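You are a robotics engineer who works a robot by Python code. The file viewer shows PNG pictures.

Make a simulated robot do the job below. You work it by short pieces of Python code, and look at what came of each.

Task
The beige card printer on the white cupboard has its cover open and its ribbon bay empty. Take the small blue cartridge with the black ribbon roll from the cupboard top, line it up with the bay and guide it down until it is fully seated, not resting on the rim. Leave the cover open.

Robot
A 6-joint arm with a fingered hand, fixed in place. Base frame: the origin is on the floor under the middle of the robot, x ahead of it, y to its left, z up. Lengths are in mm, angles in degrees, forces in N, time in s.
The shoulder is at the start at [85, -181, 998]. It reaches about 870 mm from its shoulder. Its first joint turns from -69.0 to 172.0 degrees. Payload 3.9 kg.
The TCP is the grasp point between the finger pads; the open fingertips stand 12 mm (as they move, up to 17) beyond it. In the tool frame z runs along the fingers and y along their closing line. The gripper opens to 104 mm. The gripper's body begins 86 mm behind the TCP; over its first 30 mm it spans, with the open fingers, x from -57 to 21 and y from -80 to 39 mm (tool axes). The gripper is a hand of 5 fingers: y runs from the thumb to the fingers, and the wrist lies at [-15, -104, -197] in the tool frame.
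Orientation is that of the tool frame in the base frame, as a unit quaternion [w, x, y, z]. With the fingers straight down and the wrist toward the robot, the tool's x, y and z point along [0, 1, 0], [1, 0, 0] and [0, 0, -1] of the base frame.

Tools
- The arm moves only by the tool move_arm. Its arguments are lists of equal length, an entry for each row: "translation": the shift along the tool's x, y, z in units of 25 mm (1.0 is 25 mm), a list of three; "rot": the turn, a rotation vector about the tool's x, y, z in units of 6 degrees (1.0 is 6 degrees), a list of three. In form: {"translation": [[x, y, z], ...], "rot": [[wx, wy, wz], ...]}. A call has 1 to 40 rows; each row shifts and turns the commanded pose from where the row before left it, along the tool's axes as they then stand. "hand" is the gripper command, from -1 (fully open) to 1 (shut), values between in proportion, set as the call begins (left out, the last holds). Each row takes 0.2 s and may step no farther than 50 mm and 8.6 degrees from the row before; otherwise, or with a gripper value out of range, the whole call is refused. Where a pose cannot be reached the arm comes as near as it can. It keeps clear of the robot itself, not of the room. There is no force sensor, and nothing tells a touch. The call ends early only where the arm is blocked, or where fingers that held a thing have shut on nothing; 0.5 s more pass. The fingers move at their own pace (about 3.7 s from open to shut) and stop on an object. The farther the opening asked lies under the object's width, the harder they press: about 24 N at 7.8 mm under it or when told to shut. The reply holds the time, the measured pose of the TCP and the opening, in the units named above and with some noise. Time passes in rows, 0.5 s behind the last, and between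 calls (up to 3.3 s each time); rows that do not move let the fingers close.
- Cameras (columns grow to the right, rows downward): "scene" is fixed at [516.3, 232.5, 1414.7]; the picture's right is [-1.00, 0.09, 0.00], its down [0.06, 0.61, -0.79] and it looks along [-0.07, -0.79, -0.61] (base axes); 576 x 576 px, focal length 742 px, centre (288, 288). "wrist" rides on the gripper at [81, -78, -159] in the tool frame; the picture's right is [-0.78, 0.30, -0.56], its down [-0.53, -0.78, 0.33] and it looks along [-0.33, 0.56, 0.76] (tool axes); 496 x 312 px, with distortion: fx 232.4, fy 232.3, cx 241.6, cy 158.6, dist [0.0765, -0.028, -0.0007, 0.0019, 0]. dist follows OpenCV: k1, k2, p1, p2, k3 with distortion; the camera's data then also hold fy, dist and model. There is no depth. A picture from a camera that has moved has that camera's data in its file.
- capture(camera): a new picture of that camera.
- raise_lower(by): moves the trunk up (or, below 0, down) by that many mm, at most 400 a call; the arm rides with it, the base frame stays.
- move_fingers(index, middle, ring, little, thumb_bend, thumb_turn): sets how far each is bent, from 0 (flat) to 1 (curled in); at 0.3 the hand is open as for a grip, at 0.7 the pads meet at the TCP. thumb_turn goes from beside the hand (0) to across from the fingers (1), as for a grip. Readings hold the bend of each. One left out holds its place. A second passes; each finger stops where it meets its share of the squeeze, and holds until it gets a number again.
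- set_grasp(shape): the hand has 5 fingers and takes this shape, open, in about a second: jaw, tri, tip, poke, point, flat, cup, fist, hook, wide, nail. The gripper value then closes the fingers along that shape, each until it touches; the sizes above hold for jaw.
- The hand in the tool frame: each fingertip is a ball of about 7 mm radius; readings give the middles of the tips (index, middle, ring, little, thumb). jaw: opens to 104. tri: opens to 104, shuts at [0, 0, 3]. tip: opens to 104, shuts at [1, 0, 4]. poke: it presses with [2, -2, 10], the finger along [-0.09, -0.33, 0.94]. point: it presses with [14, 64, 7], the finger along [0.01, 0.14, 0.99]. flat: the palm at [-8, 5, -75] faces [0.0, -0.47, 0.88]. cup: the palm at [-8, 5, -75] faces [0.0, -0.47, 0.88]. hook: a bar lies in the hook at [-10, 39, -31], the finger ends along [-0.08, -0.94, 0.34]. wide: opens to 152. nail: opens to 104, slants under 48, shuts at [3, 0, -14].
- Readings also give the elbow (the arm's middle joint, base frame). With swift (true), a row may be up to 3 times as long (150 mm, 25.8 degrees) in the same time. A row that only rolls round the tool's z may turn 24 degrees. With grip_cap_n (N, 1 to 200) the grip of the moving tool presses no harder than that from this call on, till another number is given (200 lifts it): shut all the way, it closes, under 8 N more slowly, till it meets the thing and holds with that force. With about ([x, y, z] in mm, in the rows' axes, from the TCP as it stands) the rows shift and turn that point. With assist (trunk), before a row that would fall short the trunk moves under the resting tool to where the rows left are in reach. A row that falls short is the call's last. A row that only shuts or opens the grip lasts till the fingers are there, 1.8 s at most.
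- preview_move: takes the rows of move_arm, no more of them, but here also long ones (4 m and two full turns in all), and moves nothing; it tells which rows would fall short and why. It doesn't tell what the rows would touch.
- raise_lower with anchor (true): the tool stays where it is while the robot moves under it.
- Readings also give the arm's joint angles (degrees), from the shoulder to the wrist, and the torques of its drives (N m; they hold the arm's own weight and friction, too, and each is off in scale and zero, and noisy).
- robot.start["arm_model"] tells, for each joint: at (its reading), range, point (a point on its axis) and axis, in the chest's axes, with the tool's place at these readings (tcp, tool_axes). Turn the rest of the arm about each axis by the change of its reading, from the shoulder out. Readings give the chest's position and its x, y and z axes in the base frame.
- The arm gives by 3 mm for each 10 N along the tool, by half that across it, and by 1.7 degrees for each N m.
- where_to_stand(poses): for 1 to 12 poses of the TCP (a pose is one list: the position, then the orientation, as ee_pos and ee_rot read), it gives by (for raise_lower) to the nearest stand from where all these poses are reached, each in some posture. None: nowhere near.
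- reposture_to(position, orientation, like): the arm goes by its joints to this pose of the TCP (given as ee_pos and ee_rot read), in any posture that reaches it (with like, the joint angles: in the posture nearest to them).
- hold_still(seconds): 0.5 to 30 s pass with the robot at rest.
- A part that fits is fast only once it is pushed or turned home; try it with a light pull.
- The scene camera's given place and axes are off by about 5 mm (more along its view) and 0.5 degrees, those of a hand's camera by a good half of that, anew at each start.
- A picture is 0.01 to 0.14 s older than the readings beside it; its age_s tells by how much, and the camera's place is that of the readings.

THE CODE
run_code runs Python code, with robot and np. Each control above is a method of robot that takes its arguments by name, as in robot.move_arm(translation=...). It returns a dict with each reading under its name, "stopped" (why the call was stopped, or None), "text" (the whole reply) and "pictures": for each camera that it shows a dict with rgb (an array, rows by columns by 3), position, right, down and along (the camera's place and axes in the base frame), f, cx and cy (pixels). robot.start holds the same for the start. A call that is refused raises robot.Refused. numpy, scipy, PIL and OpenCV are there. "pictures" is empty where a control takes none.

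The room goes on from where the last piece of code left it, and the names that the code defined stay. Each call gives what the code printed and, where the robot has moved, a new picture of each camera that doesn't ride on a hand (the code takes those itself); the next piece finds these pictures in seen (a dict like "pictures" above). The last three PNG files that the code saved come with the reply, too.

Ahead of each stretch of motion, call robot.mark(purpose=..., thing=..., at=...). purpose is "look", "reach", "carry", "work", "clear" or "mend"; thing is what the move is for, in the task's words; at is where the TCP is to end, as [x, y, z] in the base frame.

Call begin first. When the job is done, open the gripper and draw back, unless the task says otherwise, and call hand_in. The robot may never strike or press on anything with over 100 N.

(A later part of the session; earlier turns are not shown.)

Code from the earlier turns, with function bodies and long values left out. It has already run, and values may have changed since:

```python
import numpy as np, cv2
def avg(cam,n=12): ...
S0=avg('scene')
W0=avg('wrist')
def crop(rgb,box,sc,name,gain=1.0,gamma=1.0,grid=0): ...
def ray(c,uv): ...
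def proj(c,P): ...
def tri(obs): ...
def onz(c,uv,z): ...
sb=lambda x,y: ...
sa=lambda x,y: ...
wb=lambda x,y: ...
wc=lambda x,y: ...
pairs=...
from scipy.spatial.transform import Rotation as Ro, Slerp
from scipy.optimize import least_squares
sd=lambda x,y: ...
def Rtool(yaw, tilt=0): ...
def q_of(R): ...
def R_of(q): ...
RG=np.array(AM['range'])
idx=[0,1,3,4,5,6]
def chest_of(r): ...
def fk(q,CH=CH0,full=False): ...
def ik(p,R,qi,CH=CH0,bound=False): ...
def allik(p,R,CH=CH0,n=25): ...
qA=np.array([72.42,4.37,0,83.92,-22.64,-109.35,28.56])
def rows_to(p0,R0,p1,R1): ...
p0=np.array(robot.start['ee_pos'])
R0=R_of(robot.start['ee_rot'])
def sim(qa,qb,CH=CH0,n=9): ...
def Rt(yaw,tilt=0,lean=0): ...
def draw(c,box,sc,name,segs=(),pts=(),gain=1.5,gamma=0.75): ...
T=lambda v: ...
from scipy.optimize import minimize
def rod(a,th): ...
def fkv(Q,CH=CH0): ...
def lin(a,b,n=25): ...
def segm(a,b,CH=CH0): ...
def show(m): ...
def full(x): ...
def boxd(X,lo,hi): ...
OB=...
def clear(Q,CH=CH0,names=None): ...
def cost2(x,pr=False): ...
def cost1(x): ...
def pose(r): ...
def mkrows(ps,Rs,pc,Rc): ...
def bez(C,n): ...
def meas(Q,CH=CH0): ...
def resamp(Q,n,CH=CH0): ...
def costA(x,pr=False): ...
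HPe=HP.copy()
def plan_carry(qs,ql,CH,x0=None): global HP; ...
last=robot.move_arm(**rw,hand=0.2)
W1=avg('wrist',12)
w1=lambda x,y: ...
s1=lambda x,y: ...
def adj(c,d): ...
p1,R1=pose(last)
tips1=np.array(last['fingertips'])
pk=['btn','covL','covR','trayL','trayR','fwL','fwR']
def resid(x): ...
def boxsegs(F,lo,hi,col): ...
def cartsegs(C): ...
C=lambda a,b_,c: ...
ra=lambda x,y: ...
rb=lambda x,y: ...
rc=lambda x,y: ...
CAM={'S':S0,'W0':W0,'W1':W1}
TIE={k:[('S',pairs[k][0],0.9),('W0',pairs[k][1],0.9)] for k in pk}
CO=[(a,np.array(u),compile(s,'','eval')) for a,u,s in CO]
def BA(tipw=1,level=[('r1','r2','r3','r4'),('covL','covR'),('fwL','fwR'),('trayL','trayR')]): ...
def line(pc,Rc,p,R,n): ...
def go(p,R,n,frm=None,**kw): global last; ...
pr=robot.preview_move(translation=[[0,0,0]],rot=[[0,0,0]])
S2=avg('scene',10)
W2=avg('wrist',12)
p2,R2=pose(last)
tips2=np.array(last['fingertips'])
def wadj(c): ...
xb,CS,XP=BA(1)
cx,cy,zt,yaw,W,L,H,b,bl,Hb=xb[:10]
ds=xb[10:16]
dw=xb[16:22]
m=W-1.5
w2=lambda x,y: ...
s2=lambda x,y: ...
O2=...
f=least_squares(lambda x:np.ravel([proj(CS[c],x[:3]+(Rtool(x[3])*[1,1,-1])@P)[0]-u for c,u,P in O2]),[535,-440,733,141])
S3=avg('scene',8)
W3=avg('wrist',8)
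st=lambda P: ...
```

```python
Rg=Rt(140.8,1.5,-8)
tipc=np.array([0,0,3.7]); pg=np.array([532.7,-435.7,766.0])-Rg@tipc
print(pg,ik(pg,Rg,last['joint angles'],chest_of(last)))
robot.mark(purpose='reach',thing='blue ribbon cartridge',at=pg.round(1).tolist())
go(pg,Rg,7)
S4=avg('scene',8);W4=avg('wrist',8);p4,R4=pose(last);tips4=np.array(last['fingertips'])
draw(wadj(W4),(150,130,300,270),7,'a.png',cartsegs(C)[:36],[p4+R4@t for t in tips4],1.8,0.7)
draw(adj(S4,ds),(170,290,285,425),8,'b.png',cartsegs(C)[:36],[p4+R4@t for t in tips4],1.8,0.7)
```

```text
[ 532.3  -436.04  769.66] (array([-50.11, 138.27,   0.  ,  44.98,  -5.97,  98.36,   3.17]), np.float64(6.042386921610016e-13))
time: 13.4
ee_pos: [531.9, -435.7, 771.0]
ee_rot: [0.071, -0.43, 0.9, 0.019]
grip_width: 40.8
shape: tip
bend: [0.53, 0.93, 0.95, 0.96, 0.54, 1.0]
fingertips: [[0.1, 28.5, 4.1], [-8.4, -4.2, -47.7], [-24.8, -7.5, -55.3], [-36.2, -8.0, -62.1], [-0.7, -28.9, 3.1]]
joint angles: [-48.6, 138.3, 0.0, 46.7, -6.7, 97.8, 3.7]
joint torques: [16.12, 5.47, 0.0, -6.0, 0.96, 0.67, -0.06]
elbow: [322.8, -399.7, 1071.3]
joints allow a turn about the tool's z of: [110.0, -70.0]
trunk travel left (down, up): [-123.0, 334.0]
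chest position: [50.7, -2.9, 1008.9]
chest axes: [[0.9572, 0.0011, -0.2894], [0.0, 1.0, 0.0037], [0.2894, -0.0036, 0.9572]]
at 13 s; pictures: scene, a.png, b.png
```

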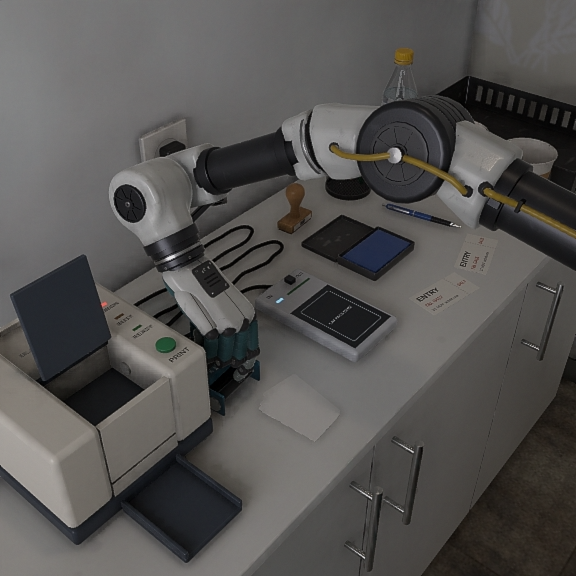

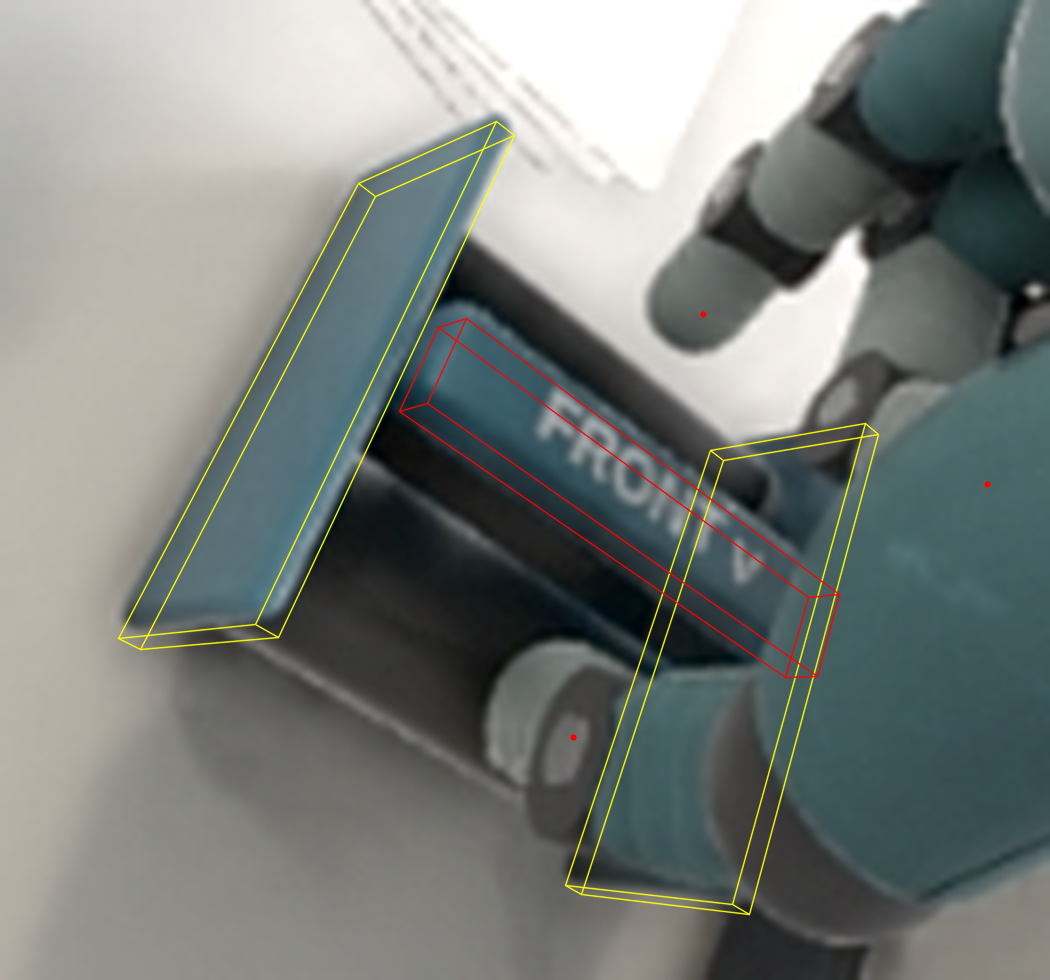

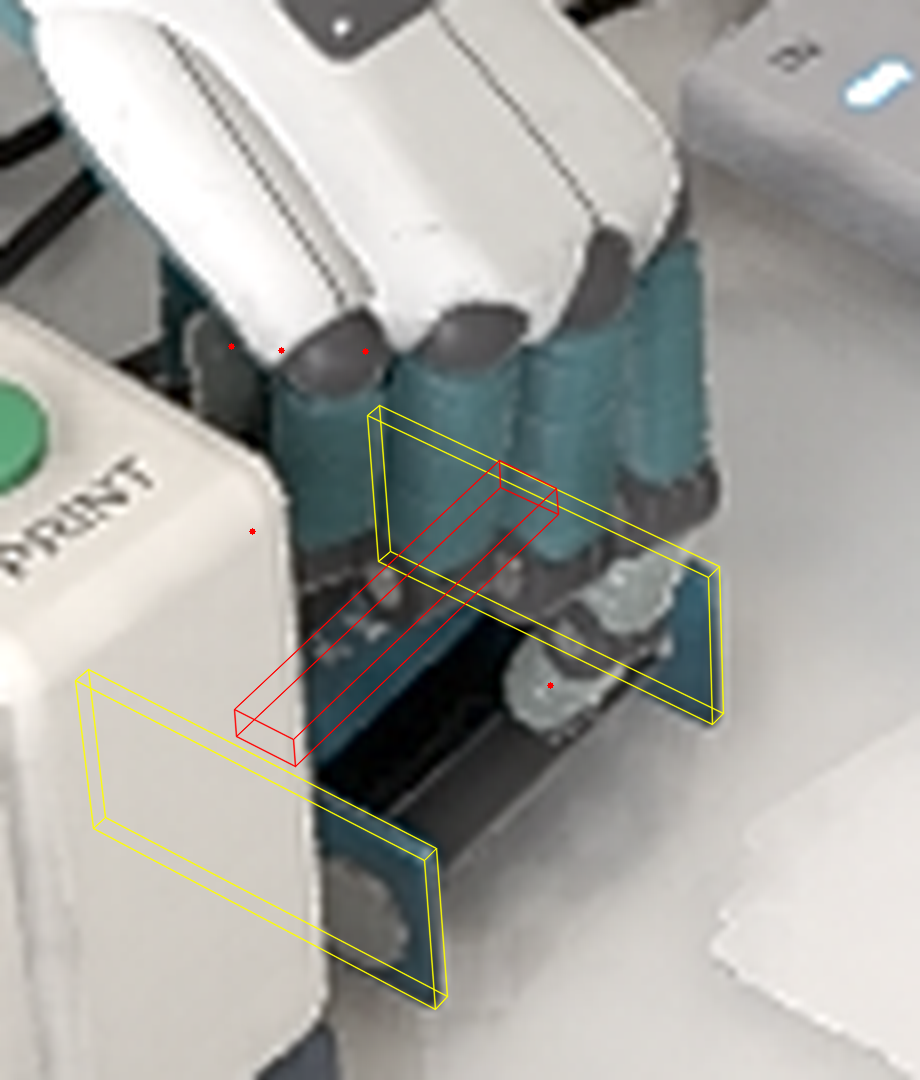

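```python
for Wc,(p_,R_) in ((W0,(p0,R0)),(W1,(p1,R1)),(W2,(p2,R2)),(W4,(p4,R4))):
    M=np.stack([Wc['right'],Wc['down'],Wc['along']],1)
    print(R_.T@(Wc['position']-p_),np.degrees(Ro.from_matrix(R_.T@M).as_rotvec()))
for q,p_ in (([-42.5,139.5,0,42,-15.1,106.3,9.3],p1),([-48,139,0,43.1,-13.5,102.2,7.5],p2),(last['joint angles'],p4)): print(fk(np.array(q),chest_of(last))[0]-p_)
print(robot.preview_move(translation=[[0,0,0]],rot=[[0,0,0]])['text']);print([p4+R4@t for t in tips4])
crop(W4['rgb'],(0,0,200,200),5,'c.png',1.2,0.8)
crop(W4['rgb'],(150,130,300,270),7,'a.png',1.8,0.7)
```

```text
[  81.25  -77.1  -159.97] [-38.64  38.59 143.62]
[  79.25  -77.24 -161.6 ] [-38.43  38.32 143.63]
[  79.55  -77.5  -158.56] [-38.54  38.36 143.76]
[  80.97  -76.78 -158.82] [-38.56  38.71 143.75]
[1.01 4.86 4.37]
[-0.18  4.86  3.87]
[-0.46  3.8   3.46]
every row is in reach
fingertips at the last pose, as now bent (base frame): [[510.0, -418.0, 766.0], [535.0, -436.0, 818.0], [546.0, -426.0, 828.0], [554.0, -418.0, 837.0], [554.0, -454.0, 768.0]]
[array([ 510.17, -417.44,  766.16]), array([ 535.06, -436.41,  819.51]), array([ 546.94, -426.57,  829.48]), array([ 553.64, -418.74,  837.86]), array([ 555.12, -453.06,  768.81])]
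at 13 s; pictures: scene, c.png, a.png
```

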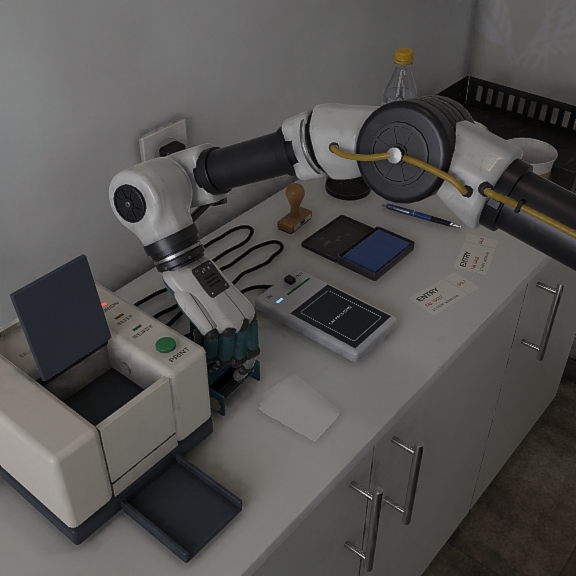

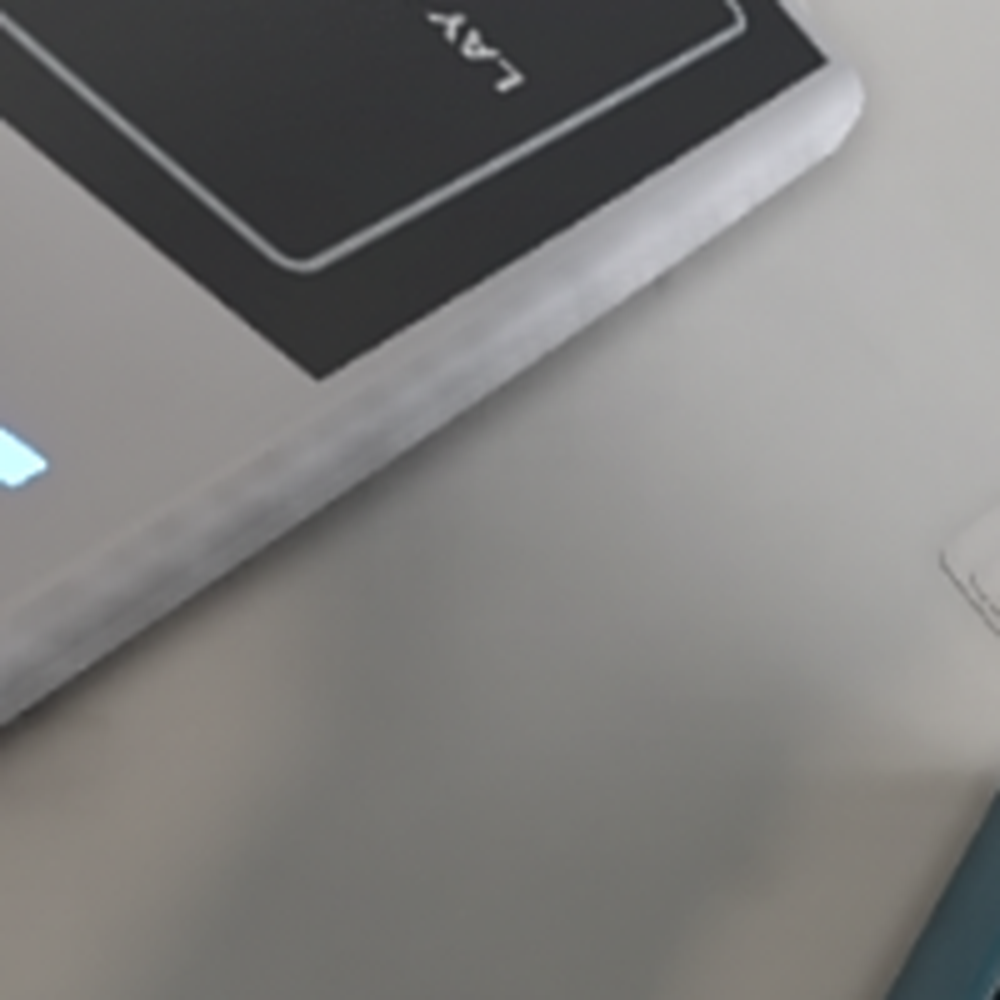

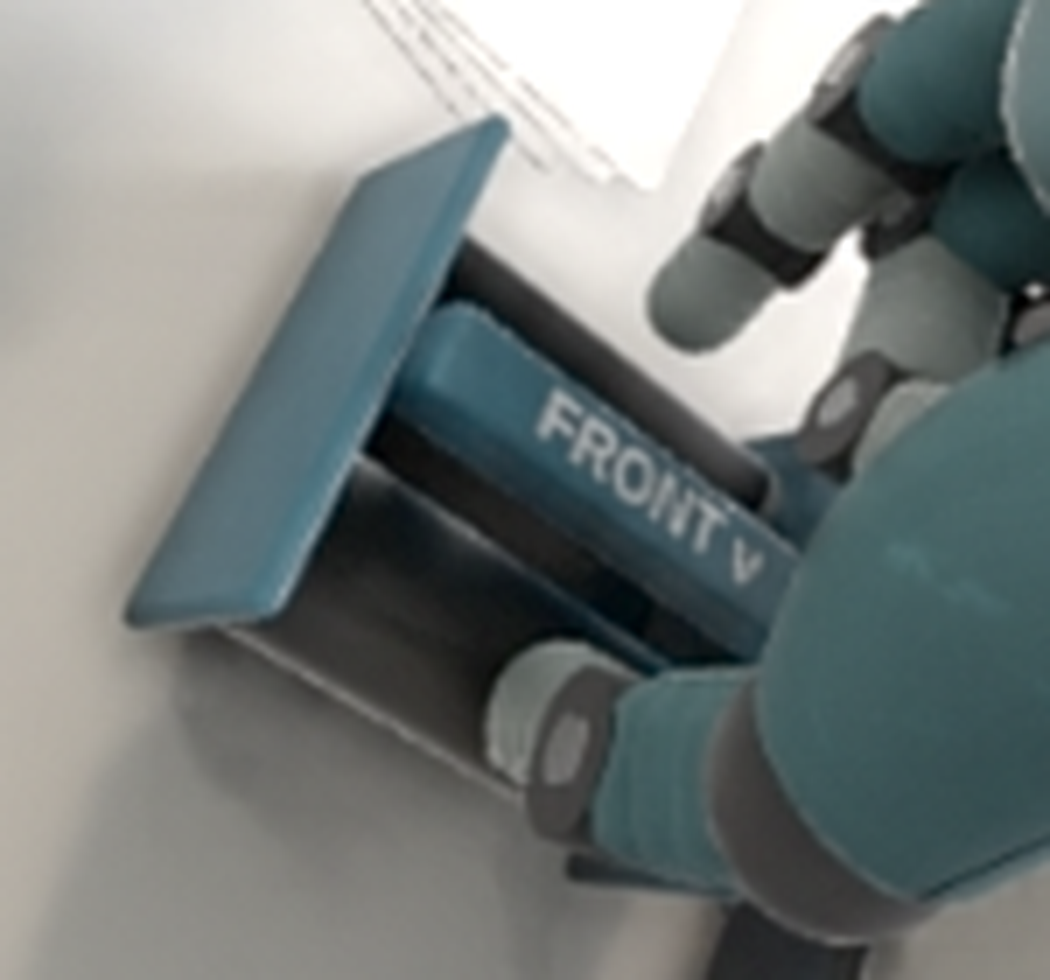

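```python
VW={'W0':(W0,p0,R0),'W1':(W1,p1,R1),'W2':(W2,p2,R2),'W4':(W4,p4,R4)}
mp=np.mean([R_.T@(c['position']-p_) for c,p_,R_ in VW.values()],0)
mR=Ro.from_matrix([R_.T@np.stack([c['right'],c['down'],c['along']],1) for c,p_,R_ in VW.values()]).mean().as_matrix()
def mount(c,p_,R_):
    c=dict(c);c['position']=p_+R_@mp;c['right'],c['down'],c['along']=(R_@mR).T;return c
CAM={'S':S0,**{k:mount(*v_) for k,v_ in VW.items()}}
TIE['r1'].append(('W4',(319/5,382/5),.3));TIE['r2'].append(('W4',(828/5,61/5),.3))
w4=lambda x,y:(150+x/7,130+y/7)
CO2=[('W2',w2(610,206),'m,L,H'),('W2',w2(271,740),'W,-L,0'),('W2',w2(408,726),'m,-L,H'),('W2',w2(482,276),'W,L,0'),('W2',w2(570,396),'bl,b,Hb'),('W2',w2(527,487),'bl,-b,Hb'),('W2',w2(743,986),'-W+3,-L,0'),
('S',s2(645,617),'m,L,H'),('S',s2(643,810),'m,L,0'),('S',s2(288,965),'-m,L,H'),
('W4',w4(505,114),'m,L,H'),('W4',w4(119,622),'W,-L,0'),('W4',w4(270,612),'m,-L,H'),('W4',w4(360,181),'W,L,0'),('W4',w4(468,300),'bl,b,Hb'),('W4',w4(427,382),'bl,-b,Hb'),('W4',w4(565,878),'-W+3,-L,0')]
CO2=[(a,np.array(u),compile(s,'','eval')) for a,u,s in CO2]
def BA(tipw=1,level=[('r1','r2','r3','r4'),('covL','covR'),('fwL','fwR'),('trayL','trayR')]):
    ks=list(TIE);wk=[k for k in CAM if k!='S']
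    X0=np.array([tri([(CAM[c],u) for c,u,_ in TIE[k]])[0] for k in ks])
    def cams(x):
        cs={'S':adj(S0,x[10:16])}
        for i,k in enumerate(wk):
            c,p_,R_=VW[k];d=x[25+6*i:31+6*i]
            c=adj(mount(c,p_+d[:3],R_@Ro.from_rotvec(np.radians(d[3:])).as_matrix()),x[16:22]);c['cx']+=.5;c['cy']+=.5;cs[k]=c
        c=adj(mount(W0,np.zeros(3),np.eye(3)),x[16:22]);c['cx']+=.5;c['cy']+=.5;cs['T']=c
        return cs
    n=25+6*len(wk)
    def rs(x):
        cx,cy,zt,yaw,W,L,H,b,bl,Hb=x[:10];cs=cams(x);XP=dict(zip(ks,x[n:].reshape(-1,3)));R=Rtool(yaw)*[1,1,-1];Rb=Rtool(x[24])*[1,1,-1]
        env=dict(W=W,L=L,H=H,b=b,bl=bl,Hb=Hb,m=W-1.5)
        e=[(proj(cs[c],np.array([cx,cy,zt])+R@eval(s,env))[0]-u)/0.6 for c,u,s in CO]
        e+=[(proj(cs[c],np.array([x[22],x[23],zt])+Rb@eval(s,env))[0]-u)/0.7 for c,u,s in CO2]
        e+=[(proj(cs[c],XP[k])[0]-u)/sg for k in ks for c,u,sg in TIE[k]]
        e+=[tipw*(proj(cs['T'],tips1[0])[0]-w1(982,212))/0.8,tipw*(proj(cs['S'],p1+R1@tips1[0])[0]-s1(470,315))/1.5,tipw*(proj(cs['S'],p4+R4@tips1[0])[0]-(170+545/8,290+688/8))/1.5]
        lv=[(XP[k][2]-XP[g[0]][2])/0.3 for g in level for k in g[1:]]
        return np.r_[np.ravel(e),lv,x[10:16]/[4,4,7,.4,.4,.4],x[16:22]/[2.5,2.5,4,.3,.3,.3],x[25:n]/np.tile([.5,.5,.5,.15,.15,.15],len(wk))]
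    f=least_squares(rs,np.r_[523,-462,737,140.5,37,34,35,7,35,44,np.zeros(12),533,-436,141,np.zeros(n-25),X0.ravel()])
    print('cart',f.x[:10],f.x[22:25],'\n ds',f.x[10:16],'dw',f.x[16:22],'rms',np.sqrt(np.mean(f.fun**2)),'sd',np.sqrt(np.diag(np.linalg.inv(f.jac.T@f.jac)))[:4]);print(f.x[25:n].reshape(-1,6))
    return f.x,cams(f.x),dict(zip(ks,f.x[n:].reshape(-1,3)))
_=BA(0);xb,CS,XP=BA(1)
Rb=Rtool(xb[24])*[1,1,-1]
for t in ([0.5,13,4.2],[-.3,-13,3.2]): print(Rb.T@(p4+R4@t-[xb[22],xb[23],xb[2]]))
```

```text
cart [ 517.51 -460.68  735.27  141.22   37.38   33.46   32.69    5.7    33.22
   37.99] [ 532.51 -434.45  140.65] 
 ds [ 0.45 -0.39  3.81 -0.43  0.34 -0.09] dw [-0.51  1.59 -5.85  0.05 -0.2   0.18] rms 0.505178455414895 sd [0.96 1.   2.62 0.31]
[[-0.05  0.02 -0.06  0.07 -0.02 -0.07]
 [ 0.63 -0.    0.18 -0.02 -0.03 -0.06]
 [-0.33  0.21  0.14  0.02  0.06  0.06]
 [-0.23 -0.21 -0.25 -0.09  0.06  0.07]]
cart [ 517.15 -461.36  732.51  141.13   37.43   33.53   32.7     5.71   33.28
   38.01] [ 532.24 -435.1   140.57] 
 ds [ 0.66  0.86  4.73 -0.46  0.36 -0.03] dw [-2.98  1.7  -4.49 -0.04 -0.12  0.22] rms 0.5214198202848688 sd [0.61 0.77 1.14 0.31]
[[-0.1  -0.08 -0.01  0.08 -0.07 -0.02]
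 [ 0.59  0.08  0.19 -0.03 -0.03 -0.06]
 [-0.27  0.33  0.1   0.01  0.05  0.06]
 [-0.32 -0.34 -0.23 -0.1   0.07  0.06]]
[ 0.66 12.76 33.92]
[ -0.17 -13.2   35.72]
at 13 s; pictures: none, as the robot has not moved
```

```python
last=robot.move_arm(translation=[[0,0,0]],rot=[[0,0,0]],hand=1,grip_cap_n=18);print(last['text'])
cx,cy,yaw=xb[22:25];zt=xb[2];W,L,H,b,bl,Hb=xb[4:10];ds=xb[10:16];dw=xb[16:22]
S5=avg('scene',8);W5=avg('wrist',8);p5,R5=pose(last);tips5=np.array(last['fingertips'])
draw(wadj(mount(W5,p5,R5)),(150,130,300,270),7,'a.png',cartsegs(C)[:36],[p5+R5@t for t in tips5],1.8,0.7)
draw(adj(S5,ds),(170,290,285,425),8,'b.png',cartsegs(C)[:36],[p5+R5@t for t in tips5],1.8,0.7)
```

```text
time: 15.6
ee_pos: [530.7, -435.0, 770.3]
ee_rot: [0.07, -0.429, 0.9, 0.02]
grip_width: 5.7
shape: tip
bend: [0.69, 0.97, 0.99, 1.0, 0.66, 1.0]
fingertips: [[1.4, 8.2, 5.1], [-9.5, -3.4, -53.8], [-24.0, -7.5, -62.4], [-36.0, -7.5, -68.4], [-1.7, -12.0, 3.0]]
joint angles: [-48.8, 138.3, 0.0, 46.5, -6.6, 97.9, 3.6]
joint torques: [16.84, 5.76, -0.09, -5.65, 0.86, 0.62, -0.04]
elbow: [322.8, -399.7, 1071.3]
joints allow a turn about the tool's z of: [110.0, -70.0]
trunk travel left (down, up): [-123.0, 334.0]
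chest position: [50.7, -2.9, 1008.9]
chest axes: [[0.9572, 0.0011, -0.2894], [0.0, 1.0, 0.0038], [0.2894, -0.0036, 0.9572]]
at 16 s; pictures: scene, a.png, b.png
```

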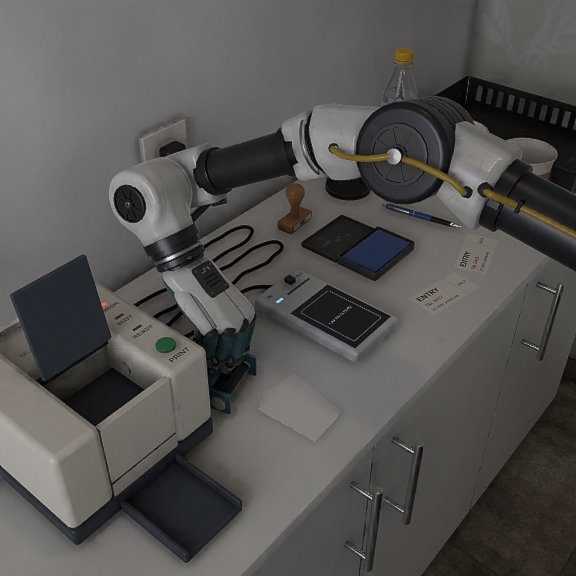

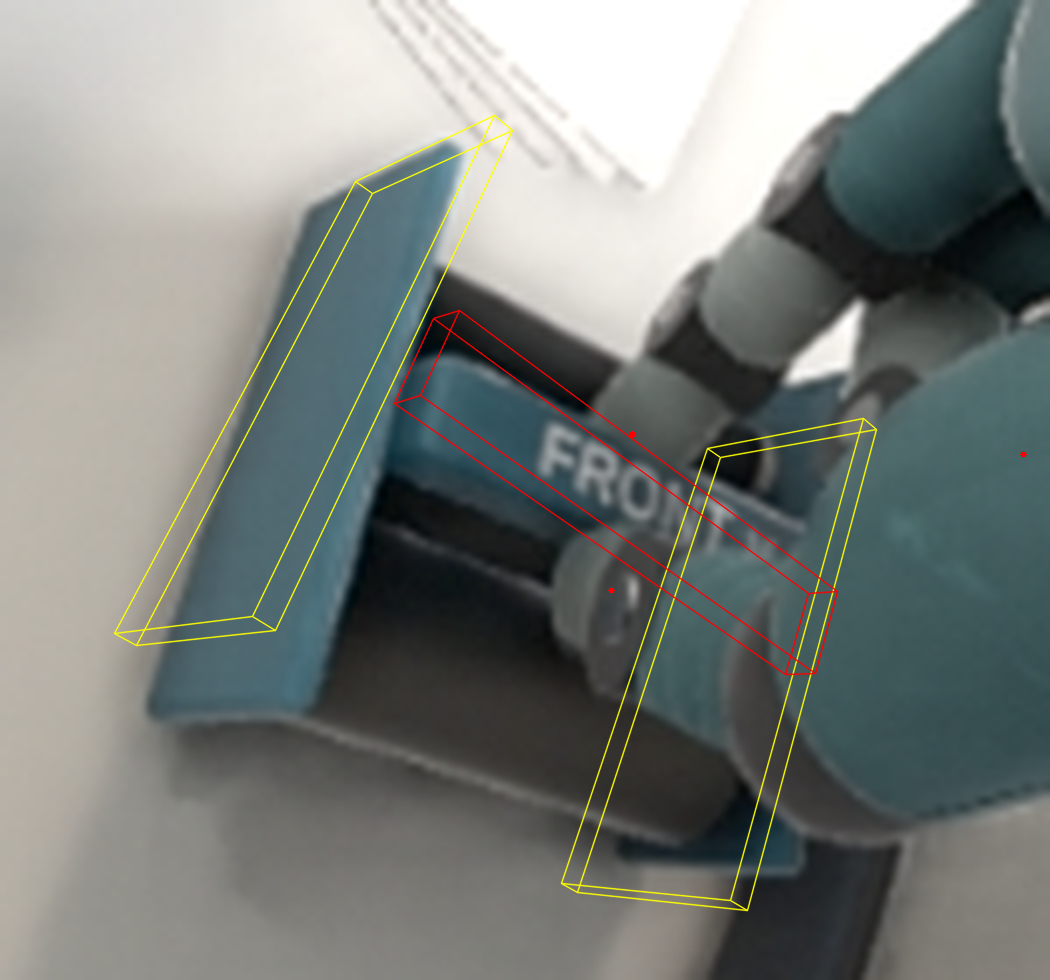

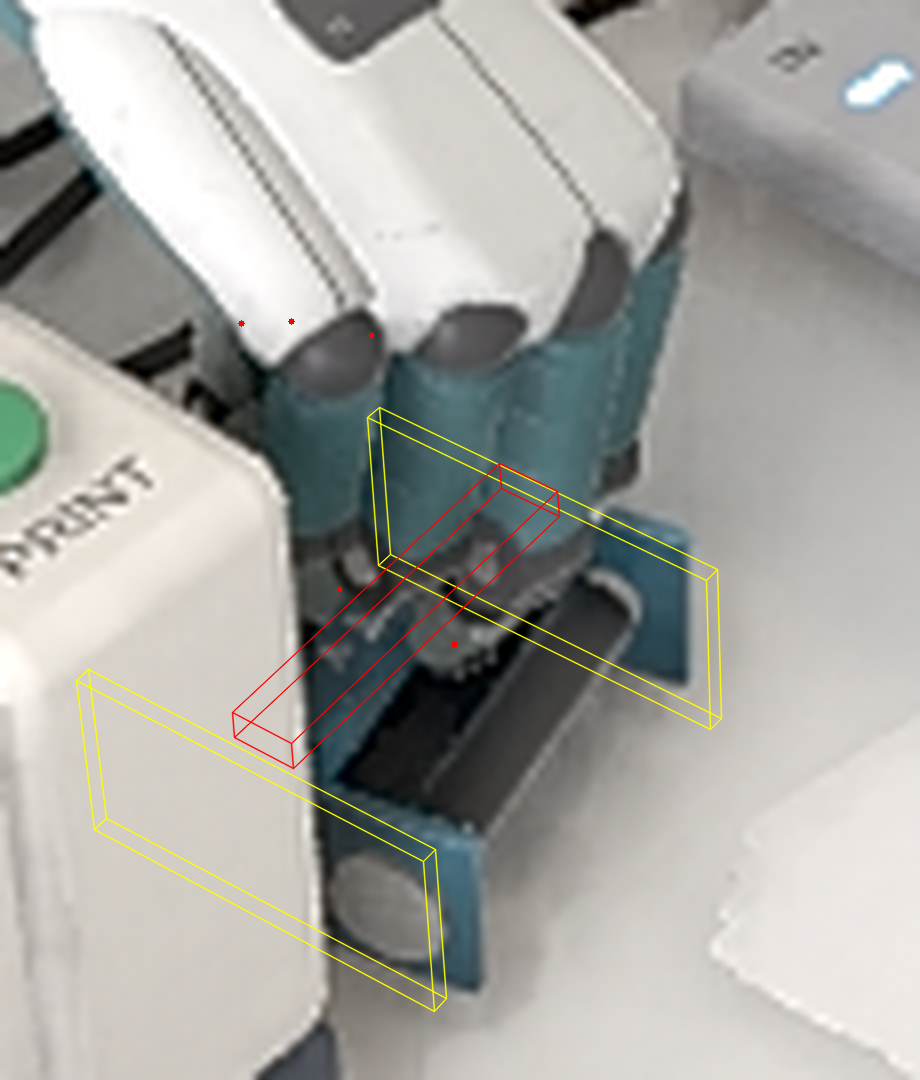

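```python
m=W-1.5; s4=lambda x,y:(170+x/8,290+y/8)
def inhand(ow,os_,p_,R_,x0=None):
    # cartridge frame (X,Y,Z up->tool -z) in the tool frame; origin at the bar's middle
    def F(x,P): return x[:3]+Ro.from_rotvec(np.radians(x[3:])).as_matrix()@[P[0],P[1],34-P[2]]
    f=least_squares(lambda x:np.ravel([proj(CS['T'],F(x,P))[0]-u for u,P in ow]+[proj(CS['S'],p_+R_@F(x,P))[0]-u for u,P in os_]),np.array([0,-2,4,0,8,-10.]) if x0 is None else x0)
    print(f.x,f.fun.round(1));return f.x
xh=inhand([(w4(455,140),(m,L,H)),(w4(143,716),(W,-L,0)),(w4(305,706),(m,-L,H)),(w4(306,211),(W,L,0)),(w4(614,858),(-W+3,-L,0)),(w4(795,873),(-m,-L,H))],
 [(s4(686,532),(m,L,H)),(s4(684,686),(m,L,0)),(s4(472,838),(-m,L,H)),(s4(476,995),(-m,L,0))],p5,R5)
Rh=Ro.from_rotvec(np.radians(xh[3:])).as_matrix();Rw=R5@Rh;print(Rw,np.degrees(np.arctan2(Rw[1,1],Rw[0,1])),p5+R5@xh[:3])
print({k:st(P) for k,P in XP.items() if k in pk})
zr=XP['fwL'][2]
for k,uv in {'fwL_in':sd(453,635),'fwL_out':sd(482,660),'fwR_in':sd(862,338),'fwR_out':sd(893,352),'rwR':sd(522,150),'rwL':sd(150,400)}.items(): print(k,st(onz(CS['S'],uv,zr)))
for z in (818,822,826,830): print(z,st(onz(CS['S'],sd(553,287),z)),st(onz(CS['W0'],wc(622,376),z)), st(onz(CS['S'],sd(743,417),z)),st(onz(CS['S'],sd(268,487),z)),st(onz(CS['W0'],wc(670,500),z)),st(onz(CS['W0'],wc(512,370),z)))
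```

```text
[-1.1  -1.68  2.43 -0.41  8.   -9.26] [ 0.4  0.4 -0.2  0.4 -0.5  0.4  0.3 -0.5  0.2  1.   0.3  0.3  0.8  0.7
  1.  -0.2  0.8  0.6  0.8 -0.5]
[[-0.5  -0.87  0.02]
 [-0.87  0.5  -0.01]
 [ 0.   -0.03 -1.  ]] 150.13679179717275 [ 532.95 -434.98  768.1 ]
{'btn': array([671.99, 156.61, 874.07]), 'covL': array([746.77, 271.19, 974.13]), 'covR': array([744.69, 185.8 , 974.12]), 'trayL': array([539.96, 270.4 , 737.15]), 'trayR': array([539.06, 189.61, 737.14]), 'fwL': array([640.52, 273.1 , 864.64]), 'fwR': array([639.66, 184.24, 864.62])}
fwL_in [647.45 272.91 864.64]
fwL_out [639.77 273.31 864.64]
fwR_in [646.24 185.08 864.64]
fwR_out [639.67 184.01 864.64]
rwR [728.51 191.41 864.64]
rwL [728.14 272.14 864.64]
818 [739.06 183.88 818.  ] [739.85 275.22 818.  ] [685.94 183.84 818.  ] [738.66 250.08 818.  ] [740.51 218.75 818.  ] [687.09 274.5  818.  ]
822 [735.44 186.19 822.  ] [736.18 272.19 822.  ] [682.68 186.15 822.  ] [735.04 251.94 822.  ] [736.83 216.21 822.  ] [683.88 271.46 822.  ]
826 [731.82 188.5  826.  ] [732.51 269.15 826.  ] [679.42 188.46 826.  ] [731.43 253.81 826.  ] [733.15 213.66 826.  ] [680.66 268.43 826.  ]
830 [728.2  190.82 830.  ] [728.83 266.11 830.  ] [676.16 190.77 830.  ] [727.81 255.67 830.  ] [729.47 211.12 830.  ] [677.45 265.4  830.  ]
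at 16 s; pictures: none, as the robot has not moved
```

```python
def boxd(X,lo,hi):
    Y=np.stack([(X[...,0]-X[...,1])/2**.5,(X[...,0]+X[...,1])/2**.5,X[...,2]],-1)
    d=np.maximum(np.array(lo)-Y,Y-np.array(hi))
    return np.linalg.norm(np.maximum(0,d),axis=-1)+np.minimum(0,d.max(-1))
OB['printer']=([636,128,500],[865,335,875]);OB['cover']=([727,184,800],[752,274,976]);OB['top']=([488,-900,0],[955,480,733])
ts=lambda s,t,z:np.array([(s+t)/2**.5,(t-s)/2**.5,z])
def toolfor(s,t,z,tilt=0):
    R=Rtool(-45,tilt)@Rh.T;return ts(s,t,z)-R@xh[:3],R
CHc=chest_of(last);qc=np.array(last['joint angles'])
for z,tl in ((855,0),(880,0),(910,0),(925,0),(925,-4),(940,-6)): print(z,tl,ik(*toolfor(688,229,z,tl),qA,CHc)[0])
HPc=np.r_[HPe[2:],[list(xh[:3]+Rh@[x,y,34-z])+[2] for x in (-40,0,38) for y in (-34,0,34) for z in (0,33)]]
HP=HPc
ps=fk(qc,CHc)[0]
qs,e=ik(ps+ts(-3,-8,45),R5@Ro.from_rotvec([0.02,0,0]).as_matrix(),qc,CHc);print(qs)
ql,e=ik(*toolfor(678,229,932,-4),qA,CHc)
d0=qs-qc
def path(x,n): return bez([qs,qs+d0*1.5,full(x[:6]),full(x[6:12]),full(x[12:18]),full(x[18:24]),ql],n)
def cost(x,pr=False):
    Q=path(x,50);p,R,dl,da,det=meas(Q,CHc);c=clear(Q[9:-5],CHc);c2=clear(Q[-6:],CHc,['printer','cover']);c3=clear(Q[:10],CHc,['printer'])
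    lim=np.maximum(0,np.maximum(RG[idx,0]+3-Q[:,idx],Q[:,idx]-RG[idx,1]+3)).sum()
    if pr: print(dl.sum(),da.sum(),{k:round(x) for k,x in c.items()},c2,c3,det[::3],'tilt',np.degrees(np.arccos(-R[:,2,2])).max());print(np.c_[Q[::3],p[::3]].round(0))
    h=lambda a:max(0,a)**2
    return np.sqrt(49*(dl**2).sum())+2.5*np.sqrt(49*(da**2).sum())+1.5*np.sqrt(49*(np.diff(Q,axis=0)**2).sum())+20*lim+h(45-c['printer'])+h(50-c['cover'])+h(70-c['wall'])+h(55-c['top'])+h(20-min(c2.values()))+h(15-c3['printer'])+3e4*(np.maximum(0,det+0.07)**2).sum()
x0=np.r_[[0,125,80,-5,60,20],[15,90,115,10,10,25],[30,50,135,10,-50,20],[55,10,120,-15,-100,22]].astype(float)
rC=minimize(cost,x0,method='BFGS',options=dict(maxiter=150));cost(rC.x,True)
```

```text
855 0 [  73.72    0.24    0.     75.99  -36.11 -110.1    31.69]
880 0 [  76.95    0.28    0.     74.88  -36.56 -111.79   30.32]
910 0 [  81.01    0.32    0.     73.05  -37.1  -113.56   28.84]
925 0 [  83.12    0.34    0.     71.92  -37.35 -114.32   28.18]
925 -4 [  80.88   -0.74    0.     75.18  -40.38 -111.77   27.85]
940 -6 [  81.89   -1.25    0.     75.6   -42.08 -111.16   27.05]
[-40.78 136.69   0.    49.93 -10.91  99.81   6.1 ]
1144.402134031075 352.33889845068836 {'printer': 47, 'cover': 0, 'wall': 75, 'top': 52, 'stuff': 94, 'stamp': 197} {'printer': np.float64(18.71077424482928), 'cover': np.float64(5.179549604460362)} {'printer': np.float64(14.537876543269277)} [-1.09 -1.1  -1.13 -1.2  -1.21 -1.06 -0.68 -0.24 -0.01 -0.06 -0.23 -0.39
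 -0.5  -0.61 -0.79 -1.12 -1.48] tilt 115.75726696771119
[[ -41.  137.    0.   50.  -11.  100.    6.  524. -436.  819.]
 [ -33.  136.    0.   50.  -17.  101.   11.  522. -455.  870.]
 [ -20.  136.    0.   50.  -28.   99.   21.  523. -495.  952.]
 [  -7.  136.    0.   52.  -39.   92.   33.  520. -541. 1036.]
 [   4.  135.    0.   57.  -50.   79.   44.  521. -580. 1100.]
 [  12.  131.    0.   65.  -58.   62.   53.  542. -599. 1127.]
 [  17.  123.    0.   76.  -66.   43.   61.  584. -582. 1109.]
 [  18.  111.    0.   88.  -73.   23.   65.  625. -520. 1055.]
 [  16.   94.    0.  100.  -81.    3.   67.  635. -428.  998.]
 [  14.   74.    0.  111.  -89.  -13.   66.  605. -345.  975.]
 [  12.   51.    0.  119.  -99.  -27.   63.  551. -305.  985.]
 [  14.   28.    0.  123. -110.  -37.   59.  495. -305. 1001.]
 [  20.    7.    0.  123. -119.  -45.   53.  457. -313. 1009.]
 [  30.   -9.    0.  118. -124.  -53.   46.  453. -310. 1018.]
 [  46.  -18.    0.  109. -120.  -63.   40.  483. -300. 1037.]
 [  63.  -18.    0.   97. -102.  -78.   33.  550. -302. 1042.]
 [  78.   -8.    0.   82.  -61. -102.   28.  634. -317.  977.]]
at 16 s; pictures: none, as the robot has not moved
```

```python
def cl_all(p,R,P):
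    X=p[:,None]+np.einsum('nij,kj->nki',R,HP[:,:3])
    X=np.concatenate([X,np.stack([P[2],(P[2]+P[4])/2,P[4]],1)],1);rad=np.r_[HP[:,3],60,50,55]
    return {k:(boxd(X,*v)-rad).min(1) for k,v in OB.items()}
def plan(qs,ql,CH,x0,dmin=0.05):
    N=50;s=np.linspace(0,1,N)
    def path(x,n): return bez([qs]+[full(y) for y in x.reshape(-1,6)]+[ql],n)
    p,R,P,J=fkv(np.array([qs,ql]),CH);ce=cl_all(p,R,P)
    want={'printer':40,'cover':45,'wall':70,'top':45}
    thr={k:np.minimum(w,np.minimum(ce[k][0]-2+130*s,ce[k][1]-2+130*(1-s))) for k,w in want.items()}
    def rs(x,pr=False):
        Q=path(x,N);p,R,P,J=fkv(Q,CH);c=cl_all(p,R,P);det=np.linalg.det(J)
        if pr:
            _,_,dl,da,_=meas(Q,CH);print('len',dl.sum(),'ang',da.sum(),'tilt',np.degrees(np.arccos(-R[:,2,2])).max(),'det',det.max());print(np.c_[Q[:,idx],p,c['printer'],c['cover'],c['wall'],c['top'],det*100][::4].round(0).astype(int))
        return np.r_[np.diff(p,axis=0).ravel(),100*np.diff(R,axis=0).ravel(),1.5*np.diff(Q,axis=0).ravel(),np.concatenate([3*np.maximum(0,thr[k]-c[k]) for k in want]),1500*np.maximum(0,det+dmin),20*np.maximum(0,np.maximum(RG[idx,0]+3-Q[:,idx],Q[:,idx]-RG[idx,1]+3)).ravel()]
    f=least_squares(rs,x0,max_nfev=80);print('cost',f.cost);rs(f.x,True);return path(f.x,300),f.x
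x0=np.r_[[-20,135,60,-10,90,10],[15,90,115,0,10,25],[30,50,135,0,-50,20],[55,10,120,-15,-100,22]].astype(float)
np.set_printoptions(linewidth=150)
QC0,xC0=plan(qs,ql,CHc,x0)
CH1=(CHc[0]+[-15,0,100],CHc[1])
qs1,e=ik(ps+[0,0,100],R5,qc,CH1);ql1,e=ik(*toolfor(678,229,932,-2),qA,CH1)
QC1,xC1=plan(qs1,ql1,CH1,x0)
```

```text
cost 13893.813235916605
len 569.9240962035714 ang 255.74662425959445 tilt 70.22215346228985 det -0.03506347814245955
[[ -41  137   50  -11  100    6  524 -436  819   15   75  120   46 -109]
 [ -35  125   48    3   98   12  534 -474  862   29   90   99   80  -85]
 [ -19  109   60   13   79   14  563 -510  906   42   82  122  118  -63]
 [  -2   95   75   18   51   14  603 -524  942   39   89   86  136  -28]
 [  11   84   89   17   23   17  635 -512  965   45   65   72  146   -7]
 [  19   77   99   11   -3   21  646 -498  972   43   48   79  137   -4]
 [  22   71  108    2  -24   26  637 -492  968   42   45   96  106   -6]
 [  22   63  114  -11  -41   30  613 -483  958   39   45  116   72  -11]
 [  22   52  121  -24  -53   31  581 -462  956   42   49  154   42  -17]
 [  26   36  127  -36  -62   30  544 -440  964   48   60  198   49  -25]
 [  36   18  130  -44  -73   26  520 -421  967   45   70  230   73  -36]
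 [  52    2  121  -47  -86   22  557 -377  958   30   26  235   78  -63]
 [  75   -4   90  -44 -107   24  636 -315  946   22    9  232   95 -133]]
cost 8027.725879182908
len 384.3272508097559 ang 216.8681364425015 tilt 56.71112187869269 det -0.03801817124408262
[[ -54  140   39   -3  102    3  531 -432  874    7   66  113  102  -89]
 [ -44  130   49    4   92    7  537 -455  899   19   77  111  118  -94]
 [ -34  121   59   10   82   12  542 -463  923   32   73  125  138  -87]
 [ -24  111   69   14   68   15  558 -469  941   47   56  149  152  -67]
 [ -14  100   80   17   48   17  582 -478  953   40   52  134  160  -36]
 [  -3   88   92   19   22   17  604 -487  959   44   55  112  163  -10]
 [   9   76  102   19   -7   15  616 -489  960   40   48  109  163   -5]
 [  20   62  111   16  -37   12  610 -481  964   42   46  117  164  -18]
 [  31   48  118   10  -65    9  590 -466  970   49   45  138  115  -35]
 [  42   34  119    1  -88    8  568 -443  971   51   45  170   90  -49]
 [  51   21  115  -10 -103    9  562 -409  965   39   33  204   93  -68]
 [  60    9  103  -23 -109   16  583 -368  957   39   28  228  117 -100]
 [  69    0   83  -35 -107   29  629 -327  941   26   15  231  155 -143]]
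at 16 s; pictures: none, as the robot has not moved
```

```python
pe=toolfor(689,229,855)[0]
robot.mark(purpose='carry',thing='blue ribbon cartridge',at=pe.round(1).tolist())
go(p5+ts(-10,-8,30),R5,5)
def Ch(a,b_,c,x=None):
    x=xh if x is None else x
    return x[:3]+Ro.from_rotvec(np.radians(x[3:])).as_matrix()@[a,b_,34-c]
W6=avg('wrist',6)
draw(dict(CS['T'],rgb=W6['rgb']),(150,130,300,270),7,'a.png',cartsegs(Ch)[:36],last['fingertips'],1.8,0.7)
```

```text
time: 17.1
ee_pos: [518.3, -434.1, 800.6]
ee_rot: [0.07, -0.429, 0.9, 0.019]
grip_width: 4.6
shape: tip
bend: [0.67, 1.0, 1.0, 1.0, 0.67, 1.0]
fingertips: [[1.2, 9.5, 4.2], [-8.0, -2.1, -59.2], [-24.8, -5.6, -64.8], [-36.8, -5.3, -70.4], [0.1, -11.8, 2.8]]
joint angles: [-41.4, 136.5, 0.0, 52.2, -10.9, 98.0, 6.2]
joint torques: [15.66, 6.85, -0.17, -5.86, 1.04, 0.75, -0.03]
elbow: [303.9, -408.7, 1100.5]
joints allow a turn about the tool's z of: [100.0, -180.0]
trunk travel left (down, up): [-123.0, 334.0]
chest position: [50.7, -3.0, 1008.9]
chest axes: [[0.9572, 0.0011, -0.2894], [0.0, 1.0, 0.0039], [0.2894, -0.0037, 0.9572]]
at 17 s; pictures: scene, a.png
```

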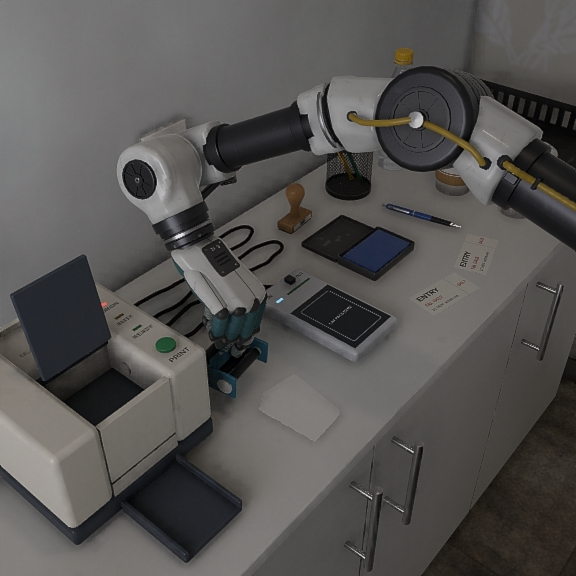

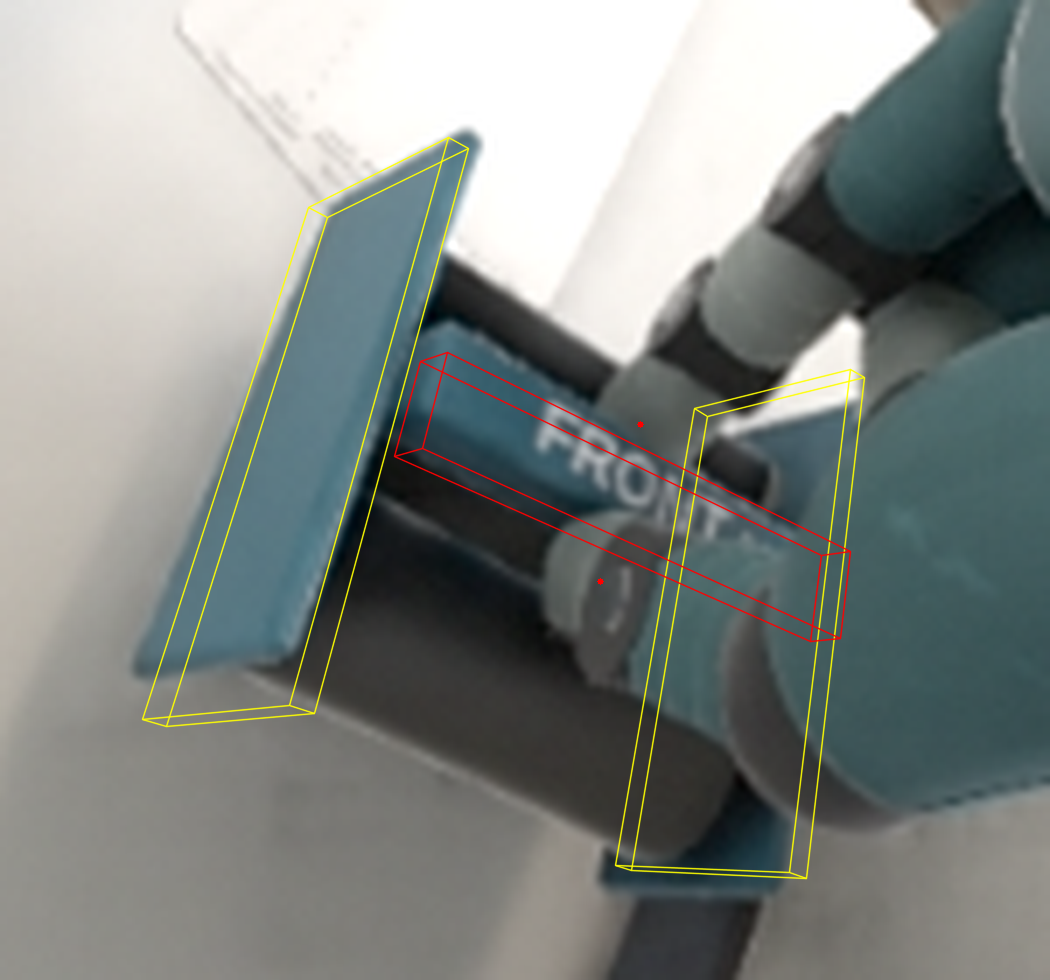

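```python
last=robot.raise_lower(by=90);print(last['text'])
W7=avg('wrist',8);S7=avg('scene',8);p7,R7=pose(last)
xh=inhand([(w4(470,127),(m,L,H)),(w4(129,673),(W,-L,0)),(w4(280,654),(m,-L,H)),(w4(320,211),(W,L,0)),(w4(597,888),(-W+3,-L,0)),(w4(775,896),(-m,-L,H))],[],p5,R5)
draw(dict(CS['T'],rgb=W7['rgb']),(150,130,300,270),7,'a.png',cartsegs(Ch)[:36],last['fingertips'],1.8,0.7)
draw(adj(S7,ds),(170,250,285,385),8,'b.png',cartsegs(lambda *a:p7+R7@Ch(*a))[:36],[],1.8,0.7)
```

```text
time: 18.9
ee_pos: [519.0, -435.9, 889.1]
ee_rot: [0.071, -0.429, 0.9, 0.02]
grip_width: 4.8
shape: tip
bend: [0.67, 1.0, 1.0, 1.0, 0.66, 1.0]
fingertips: [[1.2, 9.5, 4.2], [-8.0, -2.1, -59.2], [-24.8, -4.2, -66.5], [-36.8, -5.3, -70.4], [1.9, -12.1, 2.9]]
joint angles: [-60.5, 141.0, 0.0, 36.9, -2.7, 104.3, 3.2]
joint torques: [18.01, 4.14, -0.1, -5.92, 0.91, 0.56, 0.02]
elbow: [306.4, -387.4, 1159.2]
trunk travel left (down, up): [-213.0, 244.0]
chest position: [16.7, -4.5, 1104.5]
chest axes: [[0.9868, 0.0007, -0.1619], [0.0, 1.0, 0.004], [0.1619, -0.0039, 0.9868]]
[-0.23 -0.9   3.42  2.05  6.53 -3.59] [ 0.1  0.7 -0.6  1.  -0.1 -0.4  0.8 -0.8 -0.2  0.2  0.2 -0.7]
at 19 s; pictures: scene, a.png, b.png
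```

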